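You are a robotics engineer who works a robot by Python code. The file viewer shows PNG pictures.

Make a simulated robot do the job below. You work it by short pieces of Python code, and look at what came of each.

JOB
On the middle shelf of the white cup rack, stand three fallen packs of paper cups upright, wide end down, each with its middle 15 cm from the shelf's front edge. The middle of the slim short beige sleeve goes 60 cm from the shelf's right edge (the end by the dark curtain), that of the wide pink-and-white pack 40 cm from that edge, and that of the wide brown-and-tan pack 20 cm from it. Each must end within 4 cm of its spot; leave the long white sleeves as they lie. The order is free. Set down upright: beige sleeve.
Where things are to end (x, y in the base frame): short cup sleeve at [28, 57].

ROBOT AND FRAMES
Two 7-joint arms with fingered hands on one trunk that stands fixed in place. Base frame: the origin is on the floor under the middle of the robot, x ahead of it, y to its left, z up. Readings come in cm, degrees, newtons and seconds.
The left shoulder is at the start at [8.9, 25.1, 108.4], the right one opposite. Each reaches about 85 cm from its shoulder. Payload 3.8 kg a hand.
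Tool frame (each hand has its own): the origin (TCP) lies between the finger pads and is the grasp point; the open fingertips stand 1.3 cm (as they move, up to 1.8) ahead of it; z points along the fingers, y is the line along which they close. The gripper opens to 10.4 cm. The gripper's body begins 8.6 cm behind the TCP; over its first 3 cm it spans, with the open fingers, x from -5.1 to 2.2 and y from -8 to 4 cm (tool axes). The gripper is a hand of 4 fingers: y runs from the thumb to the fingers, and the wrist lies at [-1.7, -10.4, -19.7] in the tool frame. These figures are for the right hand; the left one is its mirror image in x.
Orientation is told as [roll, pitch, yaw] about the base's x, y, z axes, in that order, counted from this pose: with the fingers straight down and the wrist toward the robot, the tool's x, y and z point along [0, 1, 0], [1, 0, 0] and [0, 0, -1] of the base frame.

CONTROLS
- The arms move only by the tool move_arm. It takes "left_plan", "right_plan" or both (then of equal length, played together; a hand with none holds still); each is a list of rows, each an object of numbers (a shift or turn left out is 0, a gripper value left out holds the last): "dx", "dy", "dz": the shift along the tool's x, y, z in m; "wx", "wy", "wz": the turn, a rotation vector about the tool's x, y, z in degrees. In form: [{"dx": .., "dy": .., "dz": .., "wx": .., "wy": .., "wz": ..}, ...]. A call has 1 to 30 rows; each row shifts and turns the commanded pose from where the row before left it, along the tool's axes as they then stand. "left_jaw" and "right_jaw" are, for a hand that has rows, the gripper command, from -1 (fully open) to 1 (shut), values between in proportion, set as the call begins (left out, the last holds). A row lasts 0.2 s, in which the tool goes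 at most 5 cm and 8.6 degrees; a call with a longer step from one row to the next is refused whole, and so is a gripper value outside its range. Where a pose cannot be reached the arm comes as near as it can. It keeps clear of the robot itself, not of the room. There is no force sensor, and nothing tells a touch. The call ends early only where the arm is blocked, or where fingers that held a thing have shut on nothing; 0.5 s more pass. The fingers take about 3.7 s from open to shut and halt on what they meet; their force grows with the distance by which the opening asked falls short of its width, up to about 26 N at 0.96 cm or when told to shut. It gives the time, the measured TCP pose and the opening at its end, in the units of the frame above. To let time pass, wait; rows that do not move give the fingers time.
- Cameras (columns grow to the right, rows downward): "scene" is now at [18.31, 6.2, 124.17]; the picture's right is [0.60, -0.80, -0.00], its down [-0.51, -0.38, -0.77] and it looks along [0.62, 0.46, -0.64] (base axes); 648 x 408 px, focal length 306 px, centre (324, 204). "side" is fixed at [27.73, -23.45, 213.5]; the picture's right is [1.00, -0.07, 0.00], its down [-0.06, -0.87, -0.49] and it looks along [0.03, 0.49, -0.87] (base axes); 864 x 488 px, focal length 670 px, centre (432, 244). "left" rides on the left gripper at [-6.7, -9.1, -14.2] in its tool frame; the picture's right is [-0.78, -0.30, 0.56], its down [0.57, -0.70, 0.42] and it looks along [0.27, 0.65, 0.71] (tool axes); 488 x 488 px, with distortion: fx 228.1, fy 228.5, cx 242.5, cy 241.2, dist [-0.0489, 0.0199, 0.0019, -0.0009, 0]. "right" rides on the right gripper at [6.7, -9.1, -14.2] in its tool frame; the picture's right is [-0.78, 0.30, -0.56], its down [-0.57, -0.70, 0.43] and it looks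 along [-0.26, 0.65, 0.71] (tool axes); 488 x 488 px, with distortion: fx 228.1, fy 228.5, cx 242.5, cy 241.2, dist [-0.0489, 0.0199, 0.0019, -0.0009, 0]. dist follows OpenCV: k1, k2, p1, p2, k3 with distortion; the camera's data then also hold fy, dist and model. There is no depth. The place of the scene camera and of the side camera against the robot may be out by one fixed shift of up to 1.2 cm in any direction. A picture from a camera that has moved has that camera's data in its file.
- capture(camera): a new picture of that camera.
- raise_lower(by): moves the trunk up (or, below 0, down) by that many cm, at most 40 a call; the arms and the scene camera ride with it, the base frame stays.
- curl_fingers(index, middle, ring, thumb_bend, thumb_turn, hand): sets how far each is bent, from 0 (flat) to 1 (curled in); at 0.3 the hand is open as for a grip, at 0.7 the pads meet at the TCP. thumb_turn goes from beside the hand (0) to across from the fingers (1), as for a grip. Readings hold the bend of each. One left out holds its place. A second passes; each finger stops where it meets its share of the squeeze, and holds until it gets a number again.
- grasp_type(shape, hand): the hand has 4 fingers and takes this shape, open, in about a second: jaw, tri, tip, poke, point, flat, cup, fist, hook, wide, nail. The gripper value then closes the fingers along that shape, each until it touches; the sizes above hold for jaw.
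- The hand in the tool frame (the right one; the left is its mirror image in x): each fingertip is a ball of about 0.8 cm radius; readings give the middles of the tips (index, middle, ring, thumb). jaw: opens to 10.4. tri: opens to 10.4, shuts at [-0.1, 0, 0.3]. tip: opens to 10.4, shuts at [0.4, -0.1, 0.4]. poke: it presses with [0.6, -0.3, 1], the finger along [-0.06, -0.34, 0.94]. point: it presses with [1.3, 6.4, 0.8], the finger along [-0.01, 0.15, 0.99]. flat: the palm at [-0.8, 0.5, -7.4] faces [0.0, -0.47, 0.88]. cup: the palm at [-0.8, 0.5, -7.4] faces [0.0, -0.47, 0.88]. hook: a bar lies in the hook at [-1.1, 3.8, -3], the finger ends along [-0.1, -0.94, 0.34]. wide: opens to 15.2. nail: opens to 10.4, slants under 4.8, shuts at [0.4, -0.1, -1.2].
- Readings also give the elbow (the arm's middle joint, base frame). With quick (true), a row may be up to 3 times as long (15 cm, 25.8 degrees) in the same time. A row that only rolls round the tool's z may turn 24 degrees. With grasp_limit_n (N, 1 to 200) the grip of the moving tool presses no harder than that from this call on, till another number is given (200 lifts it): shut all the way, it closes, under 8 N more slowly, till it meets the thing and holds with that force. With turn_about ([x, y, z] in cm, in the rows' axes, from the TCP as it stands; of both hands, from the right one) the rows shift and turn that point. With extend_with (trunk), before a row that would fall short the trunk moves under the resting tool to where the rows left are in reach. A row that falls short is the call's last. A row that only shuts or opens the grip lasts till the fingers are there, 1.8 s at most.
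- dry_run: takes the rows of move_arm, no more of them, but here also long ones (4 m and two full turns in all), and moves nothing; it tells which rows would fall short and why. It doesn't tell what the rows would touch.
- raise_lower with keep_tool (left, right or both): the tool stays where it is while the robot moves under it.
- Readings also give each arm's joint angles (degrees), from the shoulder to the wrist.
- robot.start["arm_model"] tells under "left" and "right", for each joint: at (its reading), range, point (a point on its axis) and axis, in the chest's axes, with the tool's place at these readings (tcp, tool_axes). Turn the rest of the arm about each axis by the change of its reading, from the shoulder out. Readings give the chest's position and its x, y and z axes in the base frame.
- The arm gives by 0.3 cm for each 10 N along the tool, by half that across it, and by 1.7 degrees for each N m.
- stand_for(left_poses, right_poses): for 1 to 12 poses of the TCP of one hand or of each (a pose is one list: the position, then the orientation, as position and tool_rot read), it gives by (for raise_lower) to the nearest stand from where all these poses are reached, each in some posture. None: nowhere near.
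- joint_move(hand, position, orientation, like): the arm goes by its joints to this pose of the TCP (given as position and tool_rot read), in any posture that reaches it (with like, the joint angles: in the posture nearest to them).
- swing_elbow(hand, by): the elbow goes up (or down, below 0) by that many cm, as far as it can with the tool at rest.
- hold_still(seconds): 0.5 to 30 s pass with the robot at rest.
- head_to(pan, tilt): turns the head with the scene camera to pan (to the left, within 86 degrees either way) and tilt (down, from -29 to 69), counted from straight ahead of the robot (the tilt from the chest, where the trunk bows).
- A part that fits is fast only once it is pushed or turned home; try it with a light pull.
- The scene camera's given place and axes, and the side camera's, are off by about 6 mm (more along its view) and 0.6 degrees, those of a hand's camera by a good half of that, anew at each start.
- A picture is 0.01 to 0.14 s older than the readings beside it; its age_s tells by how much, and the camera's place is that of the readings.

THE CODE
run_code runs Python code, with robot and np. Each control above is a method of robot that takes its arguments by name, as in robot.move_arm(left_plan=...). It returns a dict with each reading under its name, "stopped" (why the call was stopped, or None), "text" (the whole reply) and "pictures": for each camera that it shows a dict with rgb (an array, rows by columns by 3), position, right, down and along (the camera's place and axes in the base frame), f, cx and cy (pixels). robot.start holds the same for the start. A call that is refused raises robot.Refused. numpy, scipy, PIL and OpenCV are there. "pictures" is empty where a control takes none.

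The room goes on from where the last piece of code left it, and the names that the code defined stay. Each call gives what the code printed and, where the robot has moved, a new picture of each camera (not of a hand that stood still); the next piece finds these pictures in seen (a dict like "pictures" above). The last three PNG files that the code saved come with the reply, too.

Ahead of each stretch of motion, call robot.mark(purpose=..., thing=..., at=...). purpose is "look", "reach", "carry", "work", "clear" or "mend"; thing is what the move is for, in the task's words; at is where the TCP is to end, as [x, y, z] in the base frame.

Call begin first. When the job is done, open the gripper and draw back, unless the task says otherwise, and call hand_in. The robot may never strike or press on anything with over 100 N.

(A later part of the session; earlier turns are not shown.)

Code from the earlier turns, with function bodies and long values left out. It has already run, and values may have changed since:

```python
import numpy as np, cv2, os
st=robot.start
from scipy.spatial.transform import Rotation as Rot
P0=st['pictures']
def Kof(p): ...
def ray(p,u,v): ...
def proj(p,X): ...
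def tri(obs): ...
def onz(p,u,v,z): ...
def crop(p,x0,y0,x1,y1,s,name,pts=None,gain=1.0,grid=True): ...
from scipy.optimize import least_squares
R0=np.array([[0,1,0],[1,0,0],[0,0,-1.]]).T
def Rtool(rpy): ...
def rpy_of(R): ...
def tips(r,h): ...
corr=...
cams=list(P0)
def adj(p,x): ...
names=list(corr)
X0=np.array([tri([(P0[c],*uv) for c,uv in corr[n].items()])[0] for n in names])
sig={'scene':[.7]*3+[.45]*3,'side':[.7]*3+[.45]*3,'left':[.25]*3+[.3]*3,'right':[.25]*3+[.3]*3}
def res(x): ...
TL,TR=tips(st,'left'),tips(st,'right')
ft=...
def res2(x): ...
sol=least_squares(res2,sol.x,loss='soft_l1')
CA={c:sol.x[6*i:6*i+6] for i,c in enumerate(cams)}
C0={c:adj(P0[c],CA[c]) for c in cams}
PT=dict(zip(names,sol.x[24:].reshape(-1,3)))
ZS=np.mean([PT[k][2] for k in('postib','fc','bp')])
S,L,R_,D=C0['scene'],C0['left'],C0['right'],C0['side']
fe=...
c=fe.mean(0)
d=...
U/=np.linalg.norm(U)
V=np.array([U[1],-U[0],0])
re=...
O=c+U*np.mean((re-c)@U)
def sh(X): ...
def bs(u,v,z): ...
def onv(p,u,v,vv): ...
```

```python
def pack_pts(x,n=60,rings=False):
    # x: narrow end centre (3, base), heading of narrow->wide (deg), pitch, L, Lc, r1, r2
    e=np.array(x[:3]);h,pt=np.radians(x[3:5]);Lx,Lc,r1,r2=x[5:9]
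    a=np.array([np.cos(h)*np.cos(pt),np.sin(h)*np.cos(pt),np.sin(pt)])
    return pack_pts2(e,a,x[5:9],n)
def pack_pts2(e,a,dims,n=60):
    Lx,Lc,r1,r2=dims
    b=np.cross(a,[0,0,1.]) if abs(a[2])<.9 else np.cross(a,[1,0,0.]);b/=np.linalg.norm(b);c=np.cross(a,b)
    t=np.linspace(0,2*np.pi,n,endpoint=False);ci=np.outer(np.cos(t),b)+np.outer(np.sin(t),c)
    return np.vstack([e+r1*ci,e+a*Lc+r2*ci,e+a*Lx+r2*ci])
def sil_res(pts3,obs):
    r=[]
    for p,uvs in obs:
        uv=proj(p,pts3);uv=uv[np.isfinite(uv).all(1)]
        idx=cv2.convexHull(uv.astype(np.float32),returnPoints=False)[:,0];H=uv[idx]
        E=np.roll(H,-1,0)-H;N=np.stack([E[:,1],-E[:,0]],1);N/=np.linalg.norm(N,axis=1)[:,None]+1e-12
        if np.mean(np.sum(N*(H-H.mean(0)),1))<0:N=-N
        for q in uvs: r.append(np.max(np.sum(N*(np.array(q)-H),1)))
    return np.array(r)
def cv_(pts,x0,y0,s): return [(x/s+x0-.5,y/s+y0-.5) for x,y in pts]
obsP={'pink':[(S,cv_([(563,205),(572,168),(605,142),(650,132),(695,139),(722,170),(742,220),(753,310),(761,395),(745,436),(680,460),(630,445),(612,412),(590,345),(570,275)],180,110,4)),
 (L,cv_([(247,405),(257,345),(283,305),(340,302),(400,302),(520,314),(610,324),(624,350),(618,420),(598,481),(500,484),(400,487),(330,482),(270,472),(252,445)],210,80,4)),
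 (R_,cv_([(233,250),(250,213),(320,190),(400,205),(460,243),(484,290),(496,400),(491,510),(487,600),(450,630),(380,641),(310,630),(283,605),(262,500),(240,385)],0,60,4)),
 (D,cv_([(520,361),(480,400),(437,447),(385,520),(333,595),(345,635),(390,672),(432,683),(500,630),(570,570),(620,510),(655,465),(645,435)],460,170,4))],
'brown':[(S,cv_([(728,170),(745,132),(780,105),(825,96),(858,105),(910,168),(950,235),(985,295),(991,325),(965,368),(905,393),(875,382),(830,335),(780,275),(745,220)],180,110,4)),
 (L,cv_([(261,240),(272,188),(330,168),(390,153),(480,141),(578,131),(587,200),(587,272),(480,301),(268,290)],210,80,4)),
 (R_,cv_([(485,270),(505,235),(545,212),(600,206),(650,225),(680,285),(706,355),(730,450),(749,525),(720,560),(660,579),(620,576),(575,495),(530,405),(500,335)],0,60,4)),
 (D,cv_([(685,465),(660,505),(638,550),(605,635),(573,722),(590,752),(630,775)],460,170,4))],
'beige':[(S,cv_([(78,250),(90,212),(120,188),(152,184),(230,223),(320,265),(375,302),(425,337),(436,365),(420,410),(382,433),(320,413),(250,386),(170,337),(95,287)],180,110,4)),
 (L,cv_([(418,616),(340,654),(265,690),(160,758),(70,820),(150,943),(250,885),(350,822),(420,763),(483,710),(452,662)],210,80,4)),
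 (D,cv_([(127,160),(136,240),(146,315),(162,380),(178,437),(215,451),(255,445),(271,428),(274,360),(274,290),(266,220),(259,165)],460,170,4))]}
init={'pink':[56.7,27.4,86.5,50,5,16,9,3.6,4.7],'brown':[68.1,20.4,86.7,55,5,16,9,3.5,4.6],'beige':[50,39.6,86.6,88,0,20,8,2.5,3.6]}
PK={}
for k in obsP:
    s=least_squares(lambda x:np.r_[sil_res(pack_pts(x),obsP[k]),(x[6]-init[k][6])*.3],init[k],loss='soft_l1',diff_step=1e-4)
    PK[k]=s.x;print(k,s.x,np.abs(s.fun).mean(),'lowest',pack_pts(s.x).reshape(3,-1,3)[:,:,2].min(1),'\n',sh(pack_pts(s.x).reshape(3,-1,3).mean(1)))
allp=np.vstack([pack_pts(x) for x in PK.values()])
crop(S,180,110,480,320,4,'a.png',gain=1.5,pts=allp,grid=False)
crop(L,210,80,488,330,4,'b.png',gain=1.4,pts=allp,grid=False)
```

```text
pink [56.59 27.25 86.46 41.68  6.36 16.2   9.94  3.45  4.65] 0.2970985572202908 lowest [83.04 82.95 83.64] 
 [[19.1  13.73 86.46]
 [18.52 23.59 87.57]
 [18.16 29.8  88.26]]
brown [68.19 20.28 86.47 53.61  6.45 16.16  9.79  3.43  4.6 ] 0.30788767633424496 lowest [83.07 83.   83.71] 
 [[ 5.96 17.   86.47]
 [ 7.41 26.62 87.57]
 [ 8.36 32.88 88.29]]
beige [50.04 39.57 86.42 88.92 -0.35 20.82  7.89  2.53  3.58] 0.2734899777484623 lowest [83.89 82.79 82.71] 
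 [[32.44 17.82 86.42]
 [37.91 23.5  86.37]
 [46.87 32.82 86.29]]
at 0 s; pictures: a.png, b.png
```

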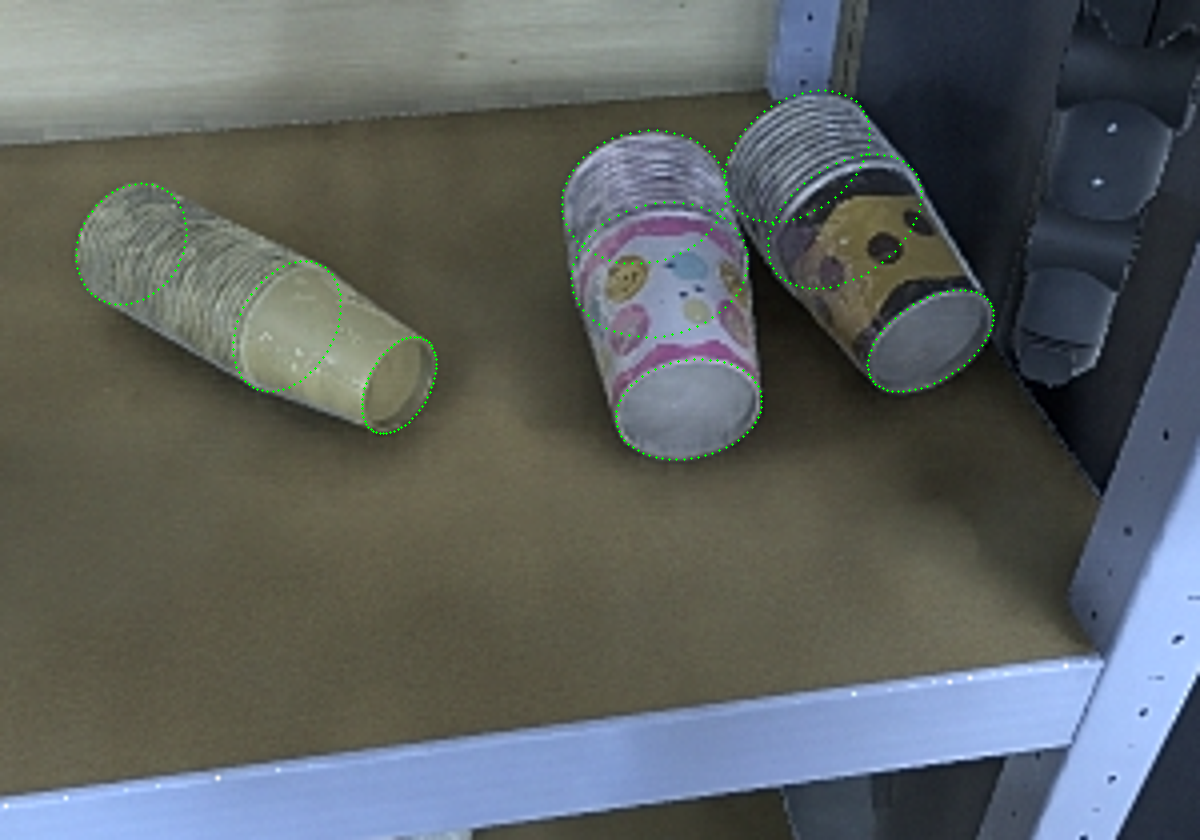

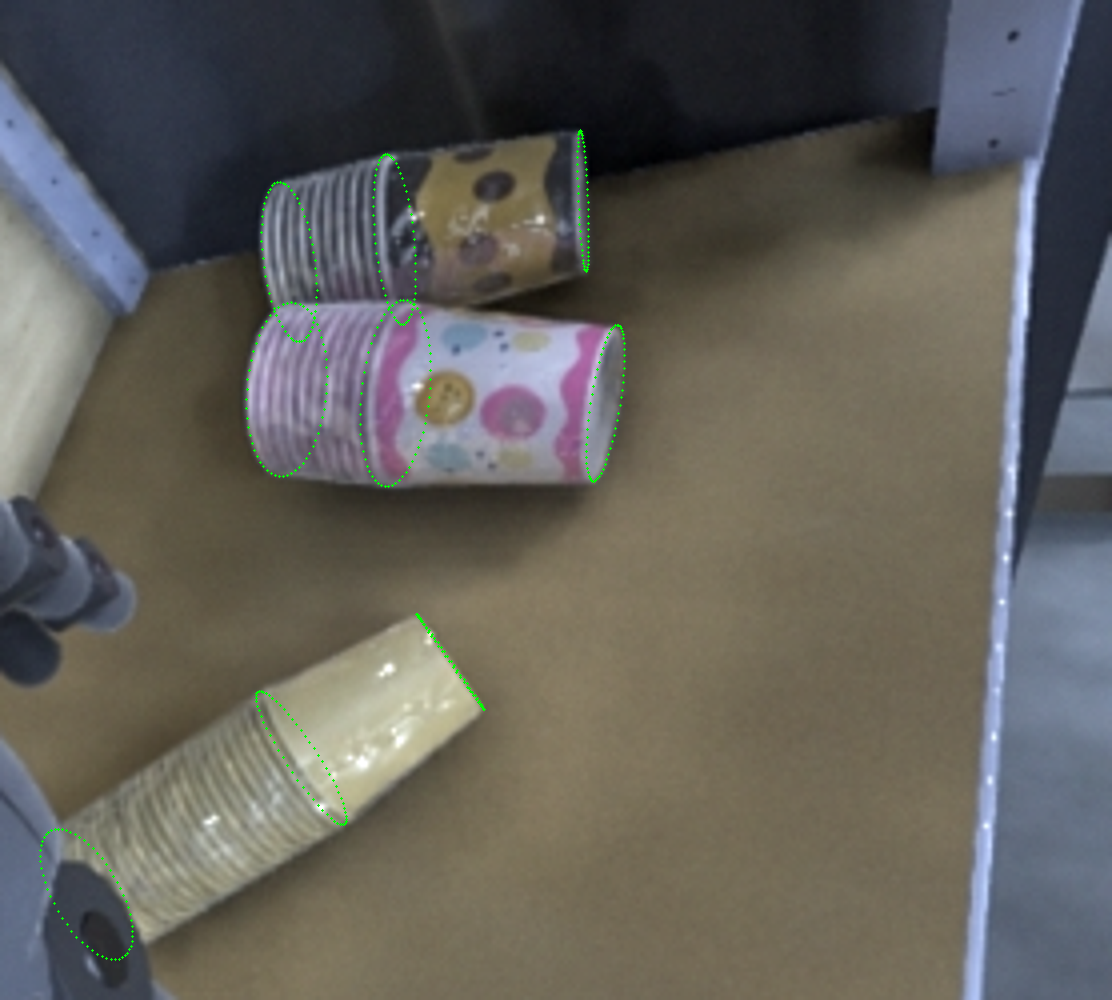

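```python
from scipy.spatial.transform import Slerp
AM=st['arm_model']
def fk(h,q,r):
    m=AM[h];Rm=np.eye(3);t=np.zeros(3);pts=[];axs=[]
    for i in range(7):
        p=np.array(m['point'][i]);a=np.array(m['axis'][i]);a=a/np.linalg.norm(a)
        pts.append(Rm@p+t);axs.append(Rm@a)
        Ri=Rot.from_rotvec(a*np.radians(q[i]-m['at'][i])).as_matrix()
        t=Rm@(p-Ri@p)+t;Rm=Rm@Ri
    Cx=np.array(r['chest axes']).T;cp=np.array(r['chest position'])
    return Cx@(Rm@np.array(m['tcp'])+t)+cp, Cx@Rm@np.array(m['tool_axes']).T, np.array(pts)@Cx.T+cp, np.array(axs)@Cx.T
p,Rm,pts,axs=fk('left',st['left_joint angles'],st);print(p,rpy_of(Rm));print(pts);print((pts-p)@Rm,axs[-1]@Rm)
def pose(r,h='left'): return np.array(r[h+'_position'],float),Rtool(r[h+'_tool_rot'])
pL,RL=pose(st)
# finger joints of left hand in the tool frame (on plane x=const)
def ontool(p,u,v,x,pp,RR):
    o,d=ray(p,u,v);o=(o-pp)@RR;d=d@RR;return o+d*(x-o[0])/d[0]
for n,u,v,x in [('thumb tip',118,122,0),('thumb j',117.5,105,0),('thumb j2',116.5,74,0),('thumb base',117,31,0),('idx tip',207,96.5,-1.2),('idx j',202,86,-1.2),('idx j2',192,70.5,-1.2),('idx base',170,36,-1.2)]:
    print(n,ontool(S,u,v,x,pL,RL))
def rows_from(p0,R0_,poses):
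    rows=[];p,Rr=p0,R0_
    for p1,R1 in poses:
        d=Rr.T@(p1-p)/100;w=Rot.from_matrix(Rr.T@R1).as_rotvec(degrees=True)
        rows.append(dict(dx=float(d[0]),dy=float(d[1]),dz=float(d[2]),wx=float(w[0]),wy=float(w[1]),wz=float(w[2])));p,Rr=p1,R1
    return rows
d=robot.dry_run(left_plan=rows_from(pL,RL,[(np.array([50.2,48.5,98]),RL),(np.array([50.2,48.5,86.4]),RL)]))
print(d)
crop(S,60,0,240,140,6,'a.png',gain=2)
```

```text
[ 37.43  46.06 108.84] [ 0.04 -0.17  0.05]
[[  8.9   18.12 108.24]
 [  8.9   25.02 108.24]
 [  9.01  34.54 106.55]
 [ 11.05  57.15 104.94]
 [ 16.78  55.95 113.01]
 [ 26.93  47.72 128.46]
 [ 30.25  47.73 124.08]]
[[-27.91 -28.56   0.49]
 [-21.01 -28.55   0.5 ]
 [-11.5  -28.44   2.19]
 [ 11.11 -26.39   3.82]
 [  9.92 -20.63  -4.23]
 [  1.69 -10.44 -19.65]
 [  1.68  -7.13 -15.26]] [ 0.  -0.6 -0.8]
thumb tip [ 0.   -6.05  0.11]
thumb j [ 0.   -5.31 -1.76]
thumb j2 [ 0.   -4.04 -4.97]
thumb base [ 0.   -2.22 -9.06]
idx tip [-1.2   5.91  0.31]
idx j [-1.2   5.55 -1.27]
idx j2 [-1.2   4.67 -3.54]
idx base [-1.2   3.01 -7.89]
{'stopped': None, 'text': 'every row is in reach\nleft fingertips at the last pose, as now bent (base frame): [[55.8, 47.2, 86.3], [55.9, 49.5, 86.2], [55.9, 51.9, 86.6], [43.9, 48.4, 86.5]]', 'every row is in reach': '', 'left fingertips at the last pose, as now bent (base frame)': [[55.8, 47.2, 86.3], [55.9, 49.5, 86.2], [55.9, 51.9, 86.6], [43.9, 48.4, 86.5]], 'pictures': {}}
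at 0 s; pictures: scene, side, a.png
```

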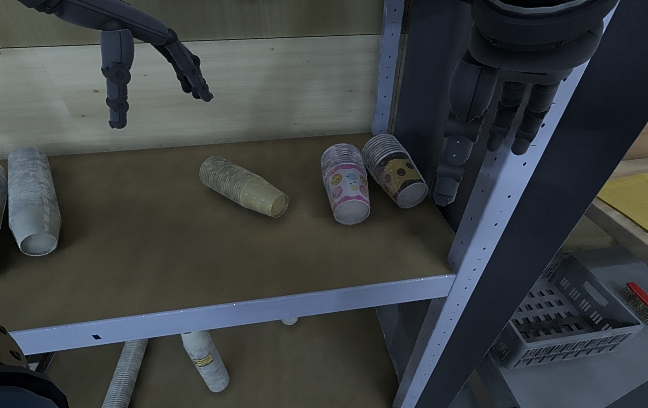

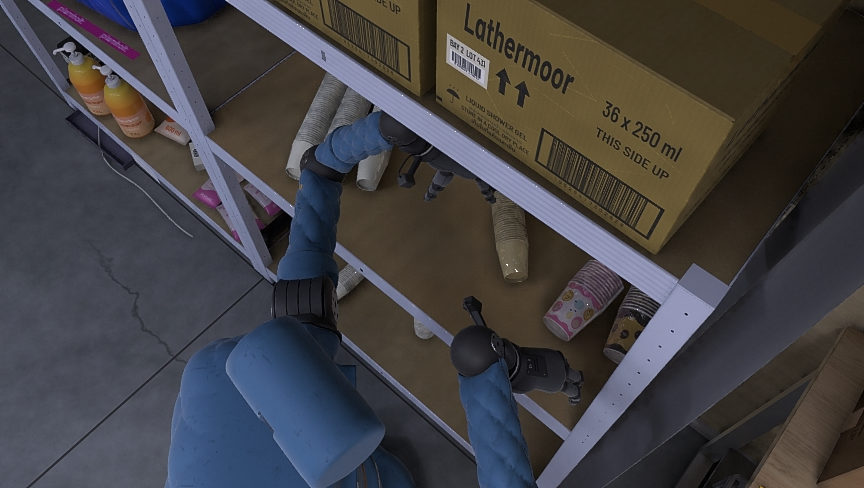

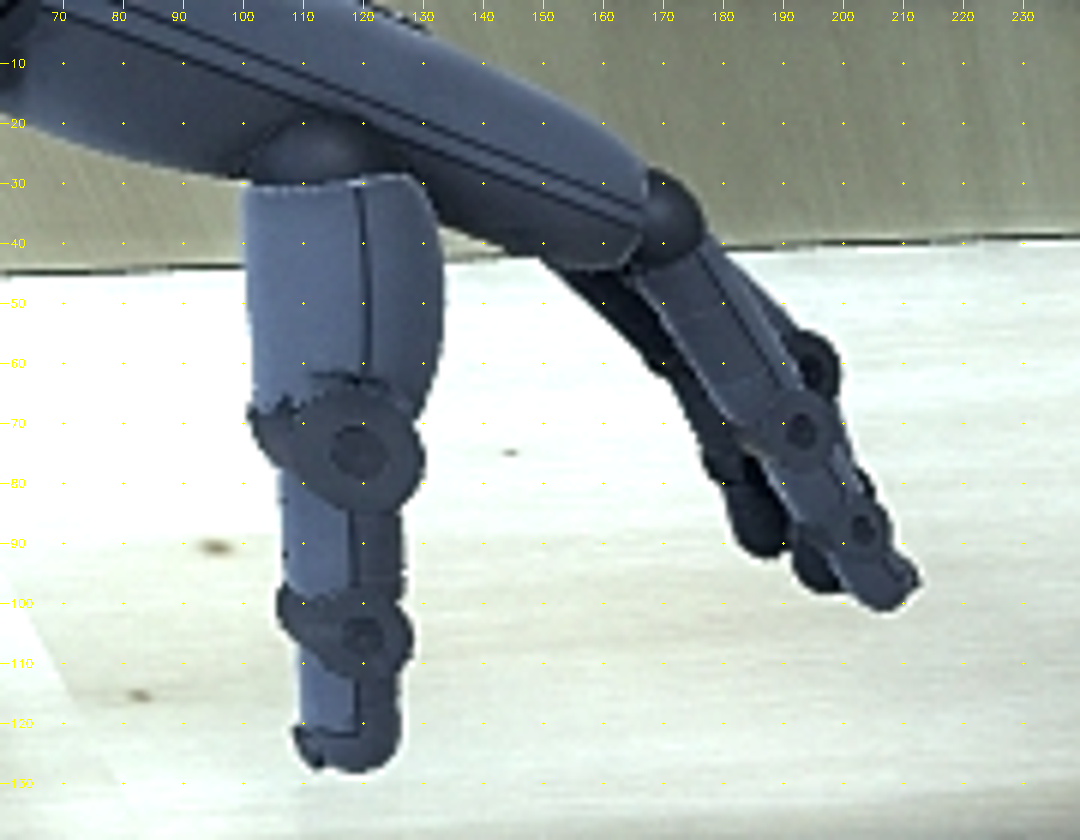

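```python
RNG=np.array(AM['left']['range'])
_P=np.array(AM['left']['point']);_A=np.array(AM['left']['axis']);_A/=np.linalg.norm(_A,axis=1)[:,None];_at=np.array(AM['left']['at'])
_K=[np.array([[0,-a[2],a[1]],[a[2],0,-a[0]],[-a[1],a[0],0]]) for a in _A]
def fkl(q,r):
    Rm=np.array(r['chest axes']).T;t=np.array(r['chest position'],float);pts=np.zeros((7,3));axs=np.zeros((7,3))
    for i in range(7):
        pts[i]=Rm@_P[i]+t;axs[i]=Rm@_A[i];th=np.radians(q[i]-_at[i])
        Ri=np.eye(3)+np.sin(th)*_K[i]+(1-np.cos(th))*_K[i]@_K[i]
        t=Rm@(_P[i]-Ri@_P[i])+t;Rm=Rm@Ri
    return Rm@np.array(AM['left']['tcp'])+t,Rm@np.array(AM['left']['tool_axes']).T,pts,axs
def jac(p,pts,axs,w=30): return np.vstack([np.cross(axs,p-pts).T,axs.T*w])
def ik(q,pt,Rt,r,it=30):
    q=np.array(q,float)
    for _ in range(it):
        p,Rm,pts,axs=fkl(q,r);e=np.r_[pt-p,30*Rot.from_matrix(Rt@Rm.T).as_rotvec()]
        if np.linalg.norm(e)<.01:break
        J=jac(p,pts,axs);dq=np.degrees(J.T@np.linalg.solve(J@J.T+.5*np.eye(6),e))
        q=q+dq*min(1,15/np.abs(dq).max())
    return q,np.linalg.norm(e)
def family(q,pt,Rt,r,step=6):
    q,e=ik(q,pt,Rt,r,200);out=[]
    if e>.1:return out
    for sg in(1,-1):
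        qq=q.copy();prev=None;o=[]
        for k in range(40):
            p,Rm,pts,axs=fkl(qq,r);n=np.linalg.svd(jac(p,pts,axs))[2][-1]
            if prev is None:n=n*sg*np.sign(n[2])
            elif n@prev<0:n=-n
            prev=n;o.append((qq.copy(),pts[3].copy(),np.minimum(qq-RNG[:,0],RNG[:,1]-qq).min()))
            qq,e=ik(qq+n*step,pt,Rt,r)
        out=o if sg==1 else o[:0:-1]+out
    return out
def axis_of(x):
    h,pt=np.radians(x[3:5]);return np.array([np.cos(h)*np.cos(pt),np.sin(h)*np.cos(pt),np.sin(pt)])
def grasp(x,s,lean,deep=0.4,roll=0):
    a=axis_of(x);dn=np.array([0,0,-1.]);z=dn-(dn@a)*a;z/=np.linalg.norm(z);y=np.cross(z,a)
    Rm=np.stack([a,y,z],1)@Rot.from_euler('x',roll,degrees=True).as_matrix()@Rot.from_euler('y',lean,degrees=True).as_matrix()
    return x[:3]+a*s+Rm[:,2]*deep,Rm
def place(x,s,lean,tgt,psi,deep=.4):
    a=np.array([0,0,-1.]);z=np.array([np.cos(np.radians(psi)),np.sin(np.radians(psi)),0]);y=np.cross(z,a)
    Rm=np.stack([a,y,z],1)@Rot.from_euler('y',lean,degrees=True).as_matrix()
    return tgt+np.array([0,0,x[5]-s])+Rm[:,2]*deep,Rm
def interp(p0,R0_,p1,R1,n):
    sl=Slerp([0,1],Rot.from_matrix([R0_,R1]));return [(p0+(p1-p0)*t,sl(t).as_matrix()) for t in np.arange(1,n+1)/n]
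TG={'beige':bs(60.2,14.9,ZS),'pink':bs(40,15,ZS),'brown':bs(20,15,ZS)}
q0=np.array(st['left_joint angles'])
def follow(q,poses,r):
    for p,Rm in poses:q,e=ik(q,p,Rm,r)
    return q,e
def show(name,q,p,Rm,r):
    f=[x for x in family(q,p,Rm,r) if x[2]>0]
    pts=fkl(q,r)[2]
    print(name,'q',q.round(0),'elb',sh(pts[3]).round(0),'wr',sh(pts[5]).round(0))
    if f:
        b=max(f,key=lambda x:-np.sum(((x[0]-RNG.mean(1))/np.ptp(RNG,axis=1))**2))
        print('     range',sh(f[0][1]).round(0),sh(f[-1][1]).round(0),'mid',b[0].round(0),sh(b[1]).round(0),round(b[2]))
    else: print('     none')
for k,s in(('beige',10.3),('pink',5),('brown',5)):
    g=grasp(PK[k],s,10);qg,e=follow(q0,interp(pL,RL,*g,20),st);show(k+' grasp',qg,*g,st)
    for psi in(-45,-30,-15,0,15):
        pl=place(PK[k],s,10,TG[k],psi);q,e=follow(qg,interp(*g,*pl,20),st);show(f'  place {psi}',q,*pl,st)
```

```text
beige grasp q [  8.  75.   9. 114.  58. -70.  18.] elb [ 72.   2. 100.] wr [ 46.  17. 106.]
     range [ 72.   3. 108.] [ 25.  -4. 104.] mid [  8.  75.   9. 114.  58. -70.  18.] [ 72.   2. 100.] 30
  place -45 q [-12.  20.  83. 110. 104. -80.  29.] elb [ 69. -20.  81.] wr [79.  4. 95.]
     range [ 83. -25. 101.] [57. -8. 79.] mid [-19.  21.  80. 110. 109. -73.  27.] [ 71. -22.  83.] 34
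  place -30 q [-12.  11.  85. 122.  93. -70.  37.] elb [ 66. -24.  79.] wr [76. -0. 95.]
     range [ 82. -29. 100.] [52. -8. 79.] mid [-23.  12.  80. 122.  99. -58.  36.] [ 70. -26.  82.] 22
  place -15 q [-10.   2.  83. 133.  77. -61.  48.] elb [ 62. -27.  78.] wr [72. -4. 95.]
     range [ 81. -32. 100.] [45. -6. 81.] mid [-29.   6.  75. 133.  81. -41.  53.] [ 70. -31.  83.] 11
  place 0 q [ -6.  -6.  80. 143.  55. -57.  59.] elb [ 57. -28.  77.] wr [66. -6. 95.]
     range [ 80. -32.  99.] [38. -1. 87.] mid [-23.  -2.  71. 143.  49. -42.  74.] [ 65. -32.  81.] 1
  place 15 q [  3. -15.  75. 150.  29. -55.  67.] elb [ 50. -28.  77.] wr [61. -7. 95.]
     none
pink grasp q [-42. 128.  34. 104.  94. -23.  -7.] elb [ 55.   9. 119.] wr [ 29.  16. 106.]
     range [ 49.   5. 126.] [ 58.  10. 111.] mid [-42. 128.  34. 104.  94. -23.  -7.] [ 55.   9. 119.] 19
  place -45 q [-42.  41.  48. 133.  77. -17.  67.] elb [ 79. -17.  93.] wr [59.  5. 96.]
     range [ 37. -10.  82.] [ 82. -14. 101.] mid [-29.  32.  48. 133.  79. -32.  59.] [ 75. -19.  87.] 11
  place -30 q [-20.  18.  44. 143.  45. -41.  81.] elb [ 69. -23.  82.] wr [56. -0. 96.]
     range [ 82. -14. 100.] [ 29. -10.  88.] mid [-23.  21.  43. 143.  42. -38.  85.] [ 71. -22.  82.] 1
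  place -15 q [-20.  18.  32. 150.   5. -47. 110.] elb [ 69. -23.  81.] wr [51. -4. 96.]
     none
  place 0 q [-24.  52.   9. 153. -31. -82. 159.] elb [ 75. -10.  90.] wr [46. -6. 96.]
     none
  place 15 q [ -80.  107.   53.  150.   -7. -128.  204.] elb [ 64.   8. 106.] wr [41. -7. 96.]
     none
brown grasp q [-56. 149.  44.  79.  95. -27.   8.] elb [ 43.   8. 118.] wr [ 16.  17. 106.]
     range [ 44.   9. 116.] [ 44.  10. 114.] mid [-60. 146.  52.  79.  89. -32.   9.] [ 44.   9. 116.] 1
  place -45 q [-119.  101.  106.  131.  -22.  -44.  184.] elb [ 68.   6. 103.] wr [39.  5. 96.]
     none
  place -30 q [-108.  108.   93.  135.  -19.  -72.  182.] elb [ 64.   8. 102.] wr [36. -0. 96.]
     none
  place -15 q [-104.  120.   89.  135.  -15.  -97.  182.] elb [ 58.   9. 100.] wr [31. -4. 96.]
     none
  place 0 q [-104.  131.   91.  129.  -13. -118.  182.] elb [52.  9. 99.] wr [26. -6. 96.]
     none
  place 15 q [-105.  142.   95.  120.  -12. -133.  181.] elb [46.  8. 97.] wr [21. -7. 96.]
     none
at 0 s; pictures: none, as the robot has not moved
```

```python
def wrap(q): return (q+180)%360-180
def fam2(q,pt,Rt,r,wflip=False):
    f=family(q,pt,Rt,r,step=9);out=[]
    for qq,el,_ in f:
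        for s_ in(0,1):
            for w_ in((0,1) if wflip else (0,1)):
                x=qq.copy()
                if s_:x[0]+=180;x[1]=180-x[1];x[2]+=180
                if w_:x[4]+=180;x[5]*=-1;x[6]+=180
                x=wrap(x);m=np.minimum(x-RNG[:,0],RNG[:,1]-x).min()
                if m>0 and (wflip or x[5]<0):out.append((x,el,m))
    return out
def cost(q): return np.sum(((q-RNG.mean(1))/np.ptp(RNG,axis=1))**2)
for k,s in(('pink',5),('brown',5)):
    g=grasp(PK[k],s,10);qg,e=follow(q0,interp(pL,RL,*g,20),st)
    f=fam2(qg,*g,st);f.sort(key=lambda x:x[1][2]);print(k)
    for x in f[::5]:print('  ',x[0].round(0),sh(x[1]).round(0),round(x[2]),round(cost(x[0]),2))
for k,s in(('beige',10.3),('pink',5),('brown',5)):
    g=grasp(PK[k],s,10)
    for psi in(-60,-45,-30,-15,0,15,30):
        pl=place(PK[k],s,10,TG[k],psi)
        d=robot.stand_for(left_poses=[list(map(float,np.r_[p,rpy_of(Rm)])) for p,Rm in(g,pl)])
        print(k,psi,d['text'])
```

```text
pink
   [  47.    9.   11.  104.   28. -107.  -52.] [40. -2. 85.] 8 0.39
   [  51.   -3.   22.  104.   13. -112.  -66.] [35. -6. 85.] 3 0.47
   [ 47.  32.  -9. 104.  49. -92. -32.] [50.  4. 88.] 23 0.27
   [  62.  -20.   42.  104.  -12. -112.  -89.] [ 27. -10.  91.] 3 0.61
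   [ 66.  58. -48. 104.  68. -66. -16.] [58.  9. 99.] 40 0.2
   [ 90.  63. -81. 104.  76. -52. -11.] [ 59.  10. 106.] 40 0.25
   [-64. 118.  66. 104.  83. -39.  -8.] [ 58.  10. 112.] 2 0.54
   [ 126.   59. -128.  104.   86.  -33.   -7.] [ 57.  10. 115.] 19 0.42
   [-42. 128.  34. 104.  94. -23.  -7.] [ 55.   9. 119.] 19 0.46
   [-35. 137.  20. 104. 109. -12. -14.] [ 52.   7. 123.] 10 0.5
   [-33. 143.  13. 104. 135.  -6. -35.] [ 50.   6. 125.] 4 0.59
brown
   [ 61.   1.   3.  79.  10. -90. -42.] [33. -2. 90.] 24 0.3
   [ 61.  12. -12.  79.  24. -87. -30.] [37.  1. 90.] 28 0.25
   [ 66. -18.  29.  79. -14. -90. -62.] [26. -8. 93.] 5 0.42
   [ 73.  32. -46.  79.  49. -72. -10.] [44.  8. 97.] 43 0.19
   [ 91.  40. -78.  79.  65. -57.   1.] [ 46.  10. 104.] 58 0.22
   [ 111.   38. -111.   79.   80.  -41.    7.] [ 45.  10. 112.] 36 0.32
   [-59. 147.  50.  79.  91. -31.   9.] [ 43.   9. 116.] 0 0.59
   [ 128.  -21.  146.   79.  -82.  -39. -109.] [ 24.  -8. 120.] 1 0.78
beige -60 by: 0.0
beige -45 by: 0.0
beige -30 by: 0.0
beige -15 by: 0.0
beige 0 by: 0.0
beige 15 by: 10.0
beige 30 by: 10.0
pink -60 by: 0.0
pink -45 by: 0.0
pink -30 by: 0.0
pink -15 by: 10.0
pink 0 by: 10.0
pink 15 by: 10.0
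pink 30 by: 0.0
brown -60 by: -10.0
brown -45 by: -10.0
brown -30 by: 0.0
brown -15 by: 0.0
brown 0 by: -10.0
brown 15 by: -10.0
brown 30 by: 0.0
at 0 s; pictures: scene, side
```

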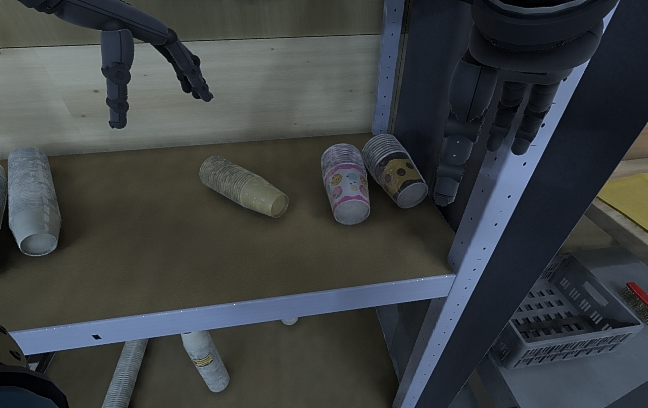

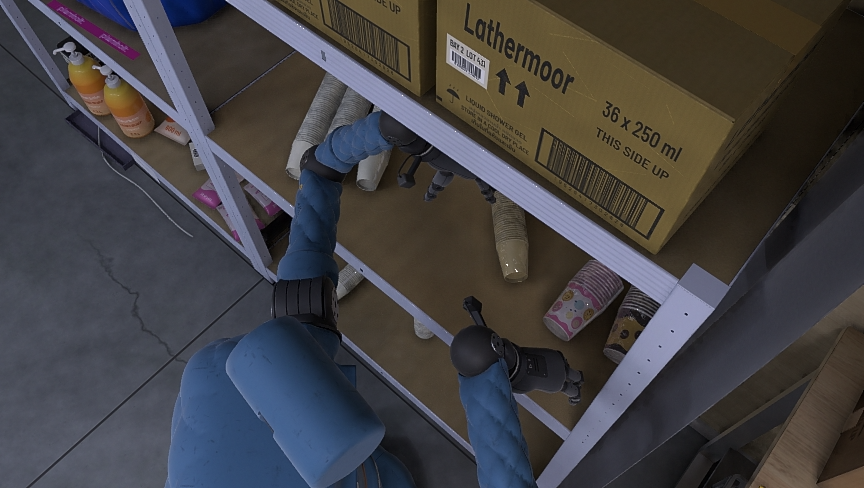

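```python
Sh0=np.array([8.9,25.05,108.3]);Wt=np.array([1.7,-10.4,-19.7])
def probe(W,d):
    y=np.array([0,.6,.8]);Rm=Rot.align_vectors([d,[0,1,0]],[y,[1,0,0]],weights=[100,1])[0].as_matrix()
    r=robot.stand_for(left_poses=[list(map(float,np.r_[W-Rm@Wt,rpy_of(Rm)]))]);return r['by']
out={}
for el in(35,60,90,120):
    d=np.array([np.cos(np.radians(el)),.7,np.sin(np.radians(el))]);d/=np.linalg.norm(d)
    for lev in(0,10,20):
        lo,hi=56,84
        for _ in range(7):
            m=(lo+hi)/2;b=probe(Sh0+d*m,d)
            if isinstance(b,(int,float)) and b<=lev+.1:lo=m
            else:hi=m
        out[el,lev]=d*(lo+hi)/2;print(el,lev,(lo+hi)/2)
Rr=np.mean([np.linalg.norm(out[e,0]) for e in(35,60,90,120)])
for lev in(10,20):
    s=least_squares(lambda c:[np.linalg.norm(out[e,lev]-[c[0],0,c[1]])-Rr for e in(35,60,90,120)],[0,lev]);print(lev,s.x,s.fun)
```

```text
35 0 56.109375
35 10 57.640625
35 20 61.578125
60 0 56.109375
60 10 56.109375
60 20 59.609375
90 0 56.109375
90 10 58.296875
90 20 65.296875
120 0 56.109375
120 10 58.515625
120 20 65.296875
10 [-0.86  2.41] [ 1.03 -1.31  0.24  0.37]
20 [-1.91 11.14] [ 2.48 -2.89  0.46  0.96]
at 0 s; pictures: scene, side
```

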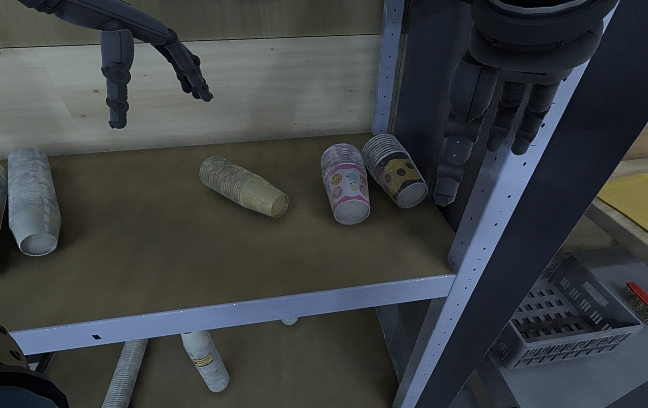

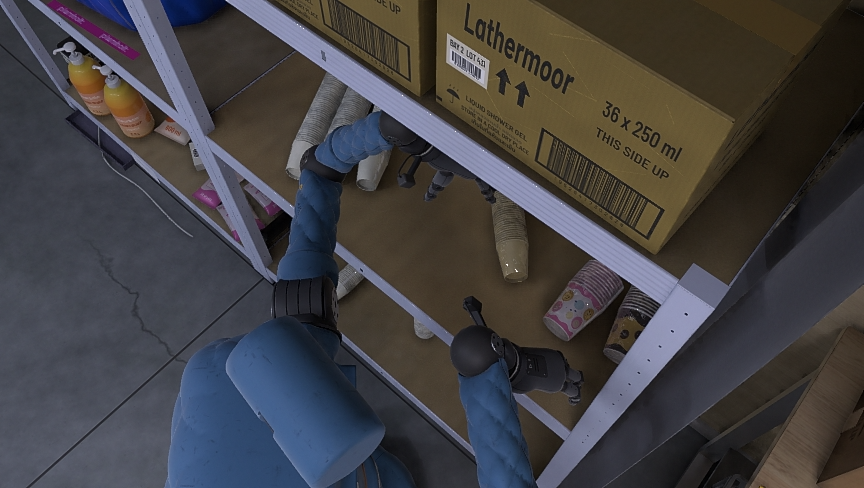

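```python
def trunk(dz,bow):
    b=np.radians(bow);return {'chest position':[38.8*np.sin(b),.15,108.5+dz],'chest axes':[[np.cos(b),0,-np.sin(b)],[0,1,0],[np.sin(b),0,np.cos(b)]]}
def best(q,p,Rm,r):
    f=fam2(q,p,Rm,r)
    if not f:return 'none'
    x=min(f,key=lambda x:cost(x[0]));return f'{x[0].round(0)} elb {sh(x[1]).round(0)} wr {sh(fkl(x[0],r)[2][5]).round(0)} m {round(x[2])}'
qs=np.array([40,40,0,100,50,-60,10.])
for dz,bow in((16,5),(16,0)):
    r=trunk(dz,bow);print(dz,bow)
    for k,s in(('beige',10.3),('pink',5),('brown',5)):
        g=grasp(PK[k],s,10);print(k,best(qs,*g,r))
        for psi in(-30,-10,10):
            print('   ',psi,best(qs,*place(PK[k],s,10,TG[k],psi),r))
```

```text
16 5
beige [ 25.  70. -37.  96.  44. -45.  26.] elb [ 70.   1. 113.] wr [ 46.  17. 106.] m 48
    -30 [-25.   8.  61. 101. 107. -49.   4.] elb [ 69. -29.  96.] wr [76. -0. 95.] m 31
    -10 [-34.   4.  49. 114.  95. -15.  18.] elb [ 70. -34.  98.] wr [70. -5. 95.] m 27
    10 [-19. -15.  54. 122.  33. -15.  63.] elb [ 58. -36.  95.] wr [63. -7. 95.] m 8
pink [ 47.  45. -48.  83.  60. -49. -29.] elb [ 57.   3. 108.] wr [ 29.  16. 106.] m 61
    -30 [-27.  20.  23. 117.  42. -10.  69.] elb [ 72. -25.  97.] wr [56. -0. 96.] m 27
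    -10 [-16.  -9.  28. 122.   9. -18.  78.] elb [ 58. -33.  94.] wr [50. -5. 96.] m 14
    10 [-17.  13.  -0. 121. -63. -57. 158.] elb [ 66. -26.  94.] wr [43. -7. 96.] m 14
brown [ 59.  20. -44.  51.  44. -50. -25.] elb [ 42.   1. 108.] wr [ 16.  17. 106.] m 43
    -30 [  0.   1.   7. 107.  -1. -21.  86.] elb [ 54. -23.  92.] wr [36. -0. 96.] m 24
    -10 [  5.  13. -17. 105. -58. -51. 153.] elb [ 56. -18.  93.] wr [30. -5. 96.] m 19
    10 [ 14.   8. -26.  95. -67. -77. 161.] elb [ 51. -16.  93.] wr [23. -7. 96.] m 11
16 0
beige [ 26.  64. -38.  88.  45. -48.  20.] elb [ 70.  -0. 111.] wr [ 46.  17. 106.] m 56
    -30 [-29.  12.  55. 100. 107. -43.   5.] elb [ 73. -30.  97.] wr [76. -0. 95.] m 35
    -10 [-43.  14.  39. 113.  53.  -2.  66.] elb [ 77. -33. 100.] wr [70. -5. 95.] m 23
    10 [-18. -14.  53. 120.  26. -17.  64.] elb [ 58. -36.  94.] wr [63. -7. 95.] m 9
pink [ 47.  41. -51.  73.  64. -49. -34.] elb [ 56.   1. 108.] wr [ 29.  16. 106.] m 64
    -30 [-25.  20.  20. 113.  37. -12.  74.] elb [ 72. -25.  96.] wr [56. -0. 96.] m 31
    -10 [-14. -11.  29. 118.  10. -19.  72.] elb [ 57. -33.  93.] wr [50. -5. 96.] m 12
    10 [-16.  14.  -2. 116. -61. -58. 158.] elb [ 66. -25.  94.] wr [43. -7. 96.] m 14
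brown [ 61.   7. -23.  26.  35. -46. -44.] elb [ 38.  -4. 111.] wr [ 16.  17. 106.] m 24
    -30 [  2.  -1.   9. 100.   3. -20.  80.] elb [ 54. -24.  92.] wr [36. -0. 96.] m 22
    -10 [  6.  11. -17.  98. -57. -49. 153.] elb [ 56. -19.  93.] wr [30. -5. 96.] m 19
    10 [ 16.   8. -28.  88. -65. -76. 164.] elb [ 51. -16.  94.] wr [23. -7. 96.] m 8
at 0 s; pictures: none, as the robot has not moved
```

```python
from scipy.interpolate import PchipInterpolator
from scipy.ndimage import gaussian_filter1d
def path(keys,vmax=3.5,wmax=7.0,smooth=0.8,ease=True):
    # keys: list of (p,R); rounded polyline, eased ends
    ds=[max(np.linalg.norm(b[0]-a[0])/vmax,np.degrees(Rot.from_matrix(a[1].T@b[1]).magnitude())/wmax,1e-3) for a,b in zip(keys,keys[1:])]
    T=np.r_[0,np.cumsum(ds)];Ps=np.array([k[0] for k in keys]);sl=Slerp(T,Rot.from_matrix([k[1] for k in keys]))
    pad=1.5*smooth if ease else 0
    n=int(np.ceil(T[-1]+2*pad));ts=np.linspace(-pad,T[-1]+pad,n+1)[1:]
    off=np.linspace(-1,1,13)*pad;w=np.cos(np.linspace(-1,1,13)*1.2);w/=w.sum();out=[]
    for t in ts:
        tt=np.clip(t+off,0,T[-1]);out.append((np.array([np.interp(tt,T,Ps[:,i])@w for i in range(3)]),sl(tt).mean(weights=w).as_matrix()))
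    return out
cur=st
def rep(r):
    print('t',r['time'],'stop',r['stopped'],'pos',r['left_position'],'sh',sh(r['left_position']),'rot',r['left_tool_rot'],'w',r['left_width'])
    print('  q',r['left_joint angles'],'elb',sh(r['left_elbow']),'bend',r['left_bend'],'tips',r['left_fingertips'],'chest',r['chest position'])
def go(poses,**kw):
    global cur
    for i in range(0,len(poses),30):
        cur=robot.move_arm(left_plan=rows_from(*pose(cur),poses[i:i+30]),**kw);rep(cur)
        if cur['stopped']:print(cur['text']);break
    return cur
gB=grasp(PK['beige'],10.3,8,0.5);print(gB[0],rpy_of(gB[1]))
pre=(gB[0]+[0,0,8],gB[1])
robot.mark(purpose='reach',thing='beige sleeve',at=gB[0].round(1).tolist())
go(path([pose(cur),(pre[0]+[-1,0,4],gB[1]),pre]))
print(cur['text'])
```

```text
[50.23 49.93 85.86] [ 7.65  0.   -1.08]
t 3.0 stop None pos [49.93, 49.86, 94.06] sh [39.79 25.02 94.06] rot [7.7, 0.0, -0.9] w 10.38
  q [2.4, 85.4, 22.2, 114.1, 71.4, -72.3, 20.1] elb [ 72.15   2.98 106.64] bend [0.3, 0.3, 0.3, 0.3, 0.98] tips [[-1.16, 5.89, 0.34], [1.06, 6.06, 0.33], [3.54, 6.0, 0.05], [0.01, -6.07, 0.06]] chest [7.34, 0.16, 108.51]
time: 3.0
left_position: [49.93, 49.86, 94.06]
left_tool_rot: [7.7, 0.0, -0.9]
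left_width: 10.38
left_shape: jaw
left_bend: [0.3, 0.3, 0.3, 0.3, 0.98]
left_fingertips: [[-1.16, 5.89, 0.34], [1.06, 6.06, 0.33], [3.54, 6.0, 0.05], [0.01, -6.07, 0.06]]
left_joint angles: [2.4, 85.4, 22.2, 114.1, 71.4, -72.3, 20.1]
left_elbow: [11.46, 57.14, 106.64]
right_position: [46.56, 9.4, 108.75]
right_tool_rot: [-0.1, 0.1, -0.1]
right_width: 10.35
right_shape: jaw
right_bend: [0.3, 0.3, 0.3, 0.3, 0.98]
right_fingertips: [[1.14, 5.93, 0.27], [-1.08, 6.01, 0.42], [-3.5, 5.91, 0.06], [0.0, -6.04, 0.06]]
right_joint angles: [128.8, -0.3, -80.6, 93.8, -98.5, 99.9, -87.4]
right_elbow: [36.92, -22.09, 123.78]
left joints allow a turn about the tool's z of: [180.0, -160.0]
trunk travel left (down, up): [-23.7, 51.9]
chest position: [7.34, 0.16, 108.51]
chest axes: [[0.982, -0.0004, -0.1887], [0.0, 1.0, -0.0019], [0.1887, 0.0019, 0.982]]
head pan, tilt: [36.9, 39.3]
at 3 s; pictures: scene, left, side
```

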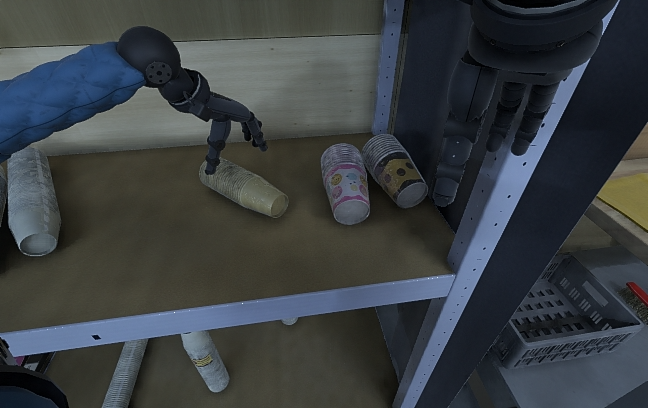

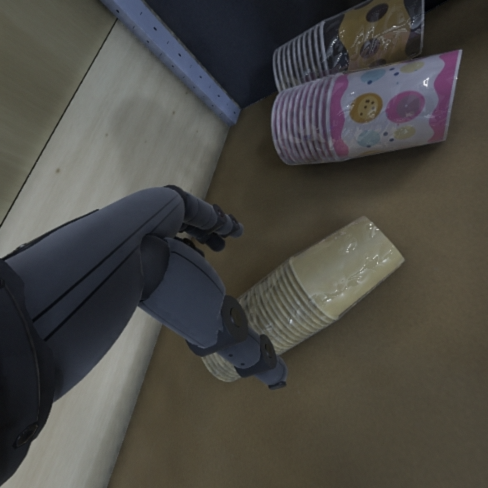

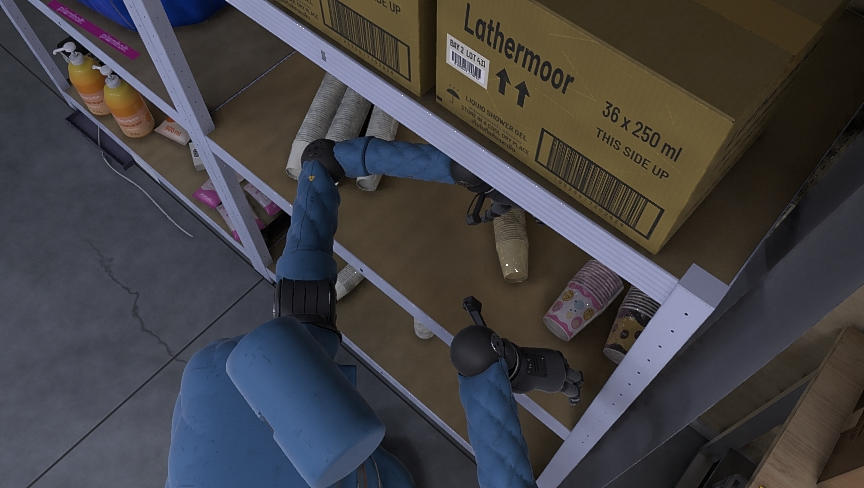

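```python
def camR(p): return np.stack([p['right'],p['down'],p['along']],1)
def cal(name,p):
    M=camR(p)@camR(P0[name]).T;x=CA[name]
    return adj(p,np.r_[M@x[:3],M@x[3:]])
def views(): return {k:cal(k,p) for k,p in seen.items()}
V1=views();r1=cur
crop(V1['left'],180,0,488,420,3,'a.png',gain=1.4,pts=np.vstack([allp,tips(cur,'left')]),grid=False)
crop(V1['scene'],100,10,450,240,4,'b.png',gain=1.6,pts=np.vstack([allp,tips(cur,'left')]),grid=False)
print(follow(q0,interp(pL,RL,*pose(cur),15),st))
```

```text
(array([  2.61,  86.68,  20.65, 112.82,  72.13, -70.56,  19.88]), np.float64(0.0011205937351261254))
at 3 s; pictures: a.png, b.png
```

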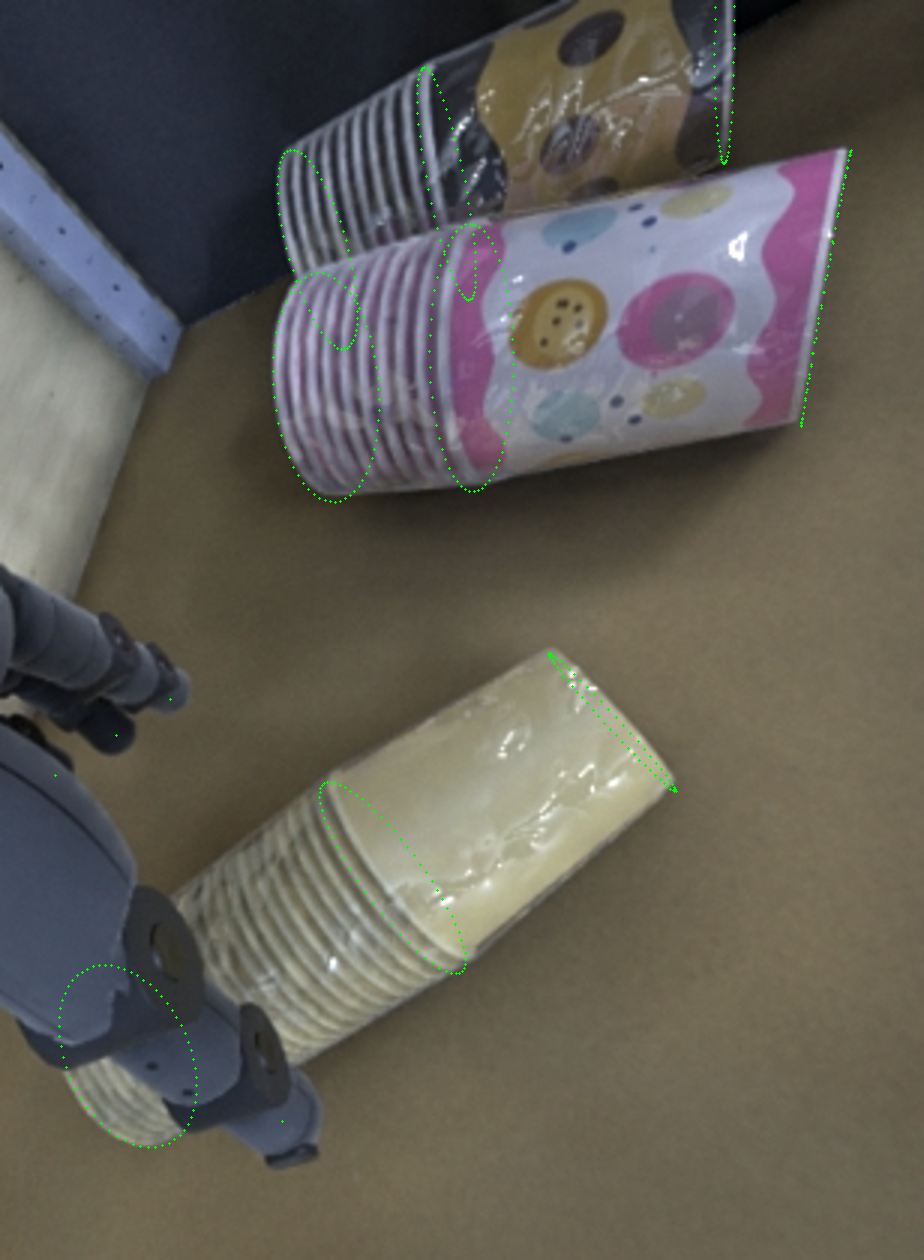

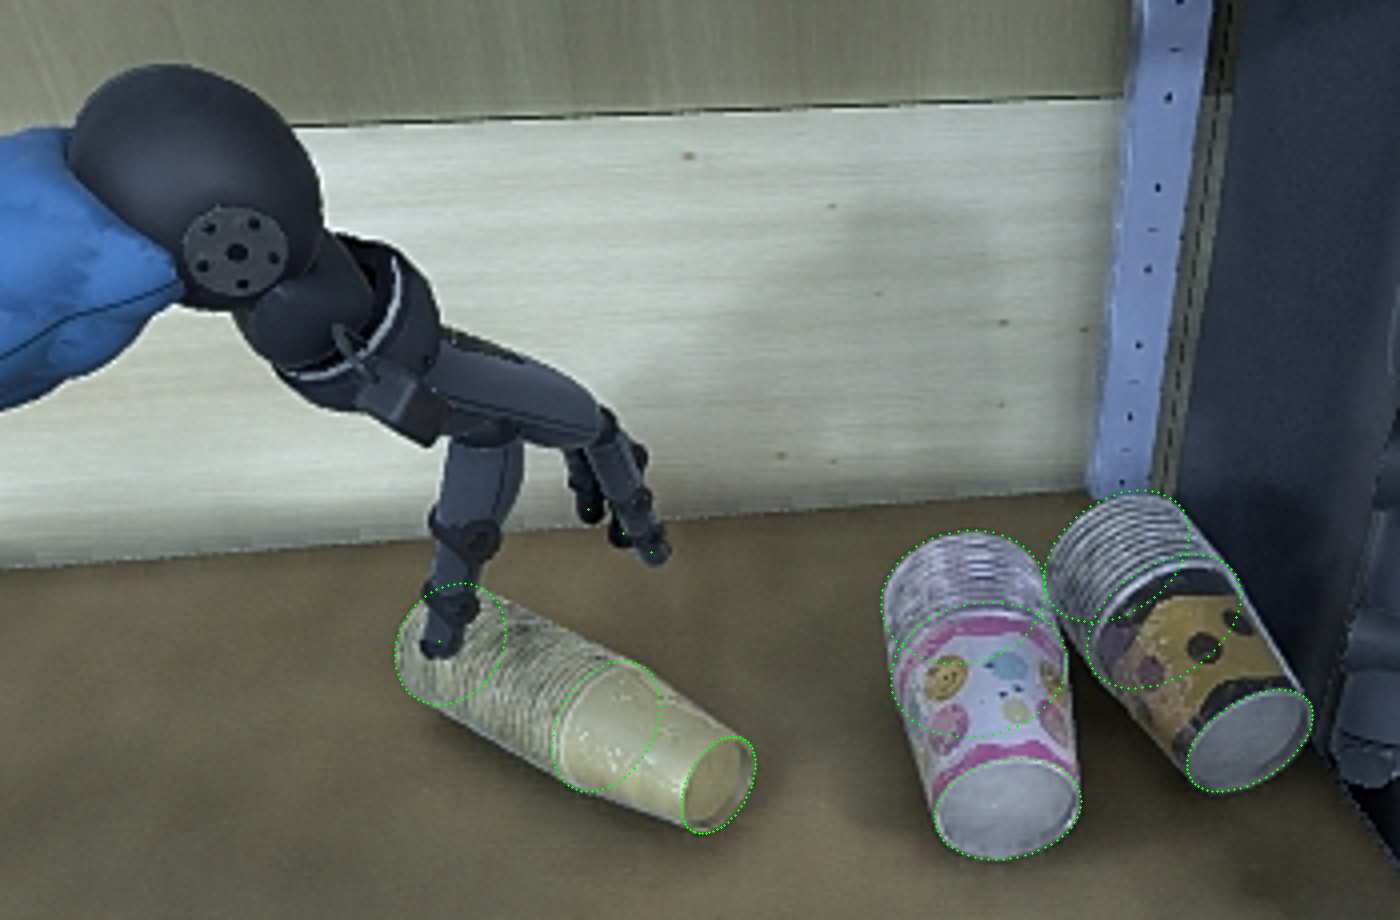

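```python
go(path([pose(cur),(gB[0]+[0.1,0,0.1],gB[1])],vmax=2.5))
cur=robot.move_arm(left_plan=[{}],left_jaw=1,grasp_limit_n=12);rep(cur)
```

```text
t 4.7 stop None pos [50.24, 49.91, 85.88] sh [39.6  25.28 85.88] rot [7.7, 0.0, -0.9] w 10.38
  q [-4.7, 82.4, 16.4, 113.8, 62.7, -61.7, 22.7] elb [ 72.45   2.69 104.29] bend [0.3, 0.3, 0.3, 0.3, 0.98] tips [[-1.16, 5.89, 0.34], [1.06, 6.06, 0.33], [3.54, 6.0, 0.05], [0.01, -6.07, 0.06]] chest [7.35, 0.15, 108.46]
t 7.0 stop None pos [50.25, 49.9, 85.87] sh [39.59 25.28 85.87] rot [7.7, 0.0, -0.9] w 6.37
  q [-4.7, 82.4, 16.4, 113.9, 62.7, -61.7, 22.7] elb [ 72.45   2.69 104.29] bend [0.49, 0.47, 0.47, 0.44, 0.99] tips [[-0.96, 3.5, 0.43], [1.13, 3.74, 0.33], [3.3, 3.73, -0.04], [0.02, -4.3, 0.21]] chest [7.37, 0.19, 108.57]
at 7 s; pictures: scene, left, side
```

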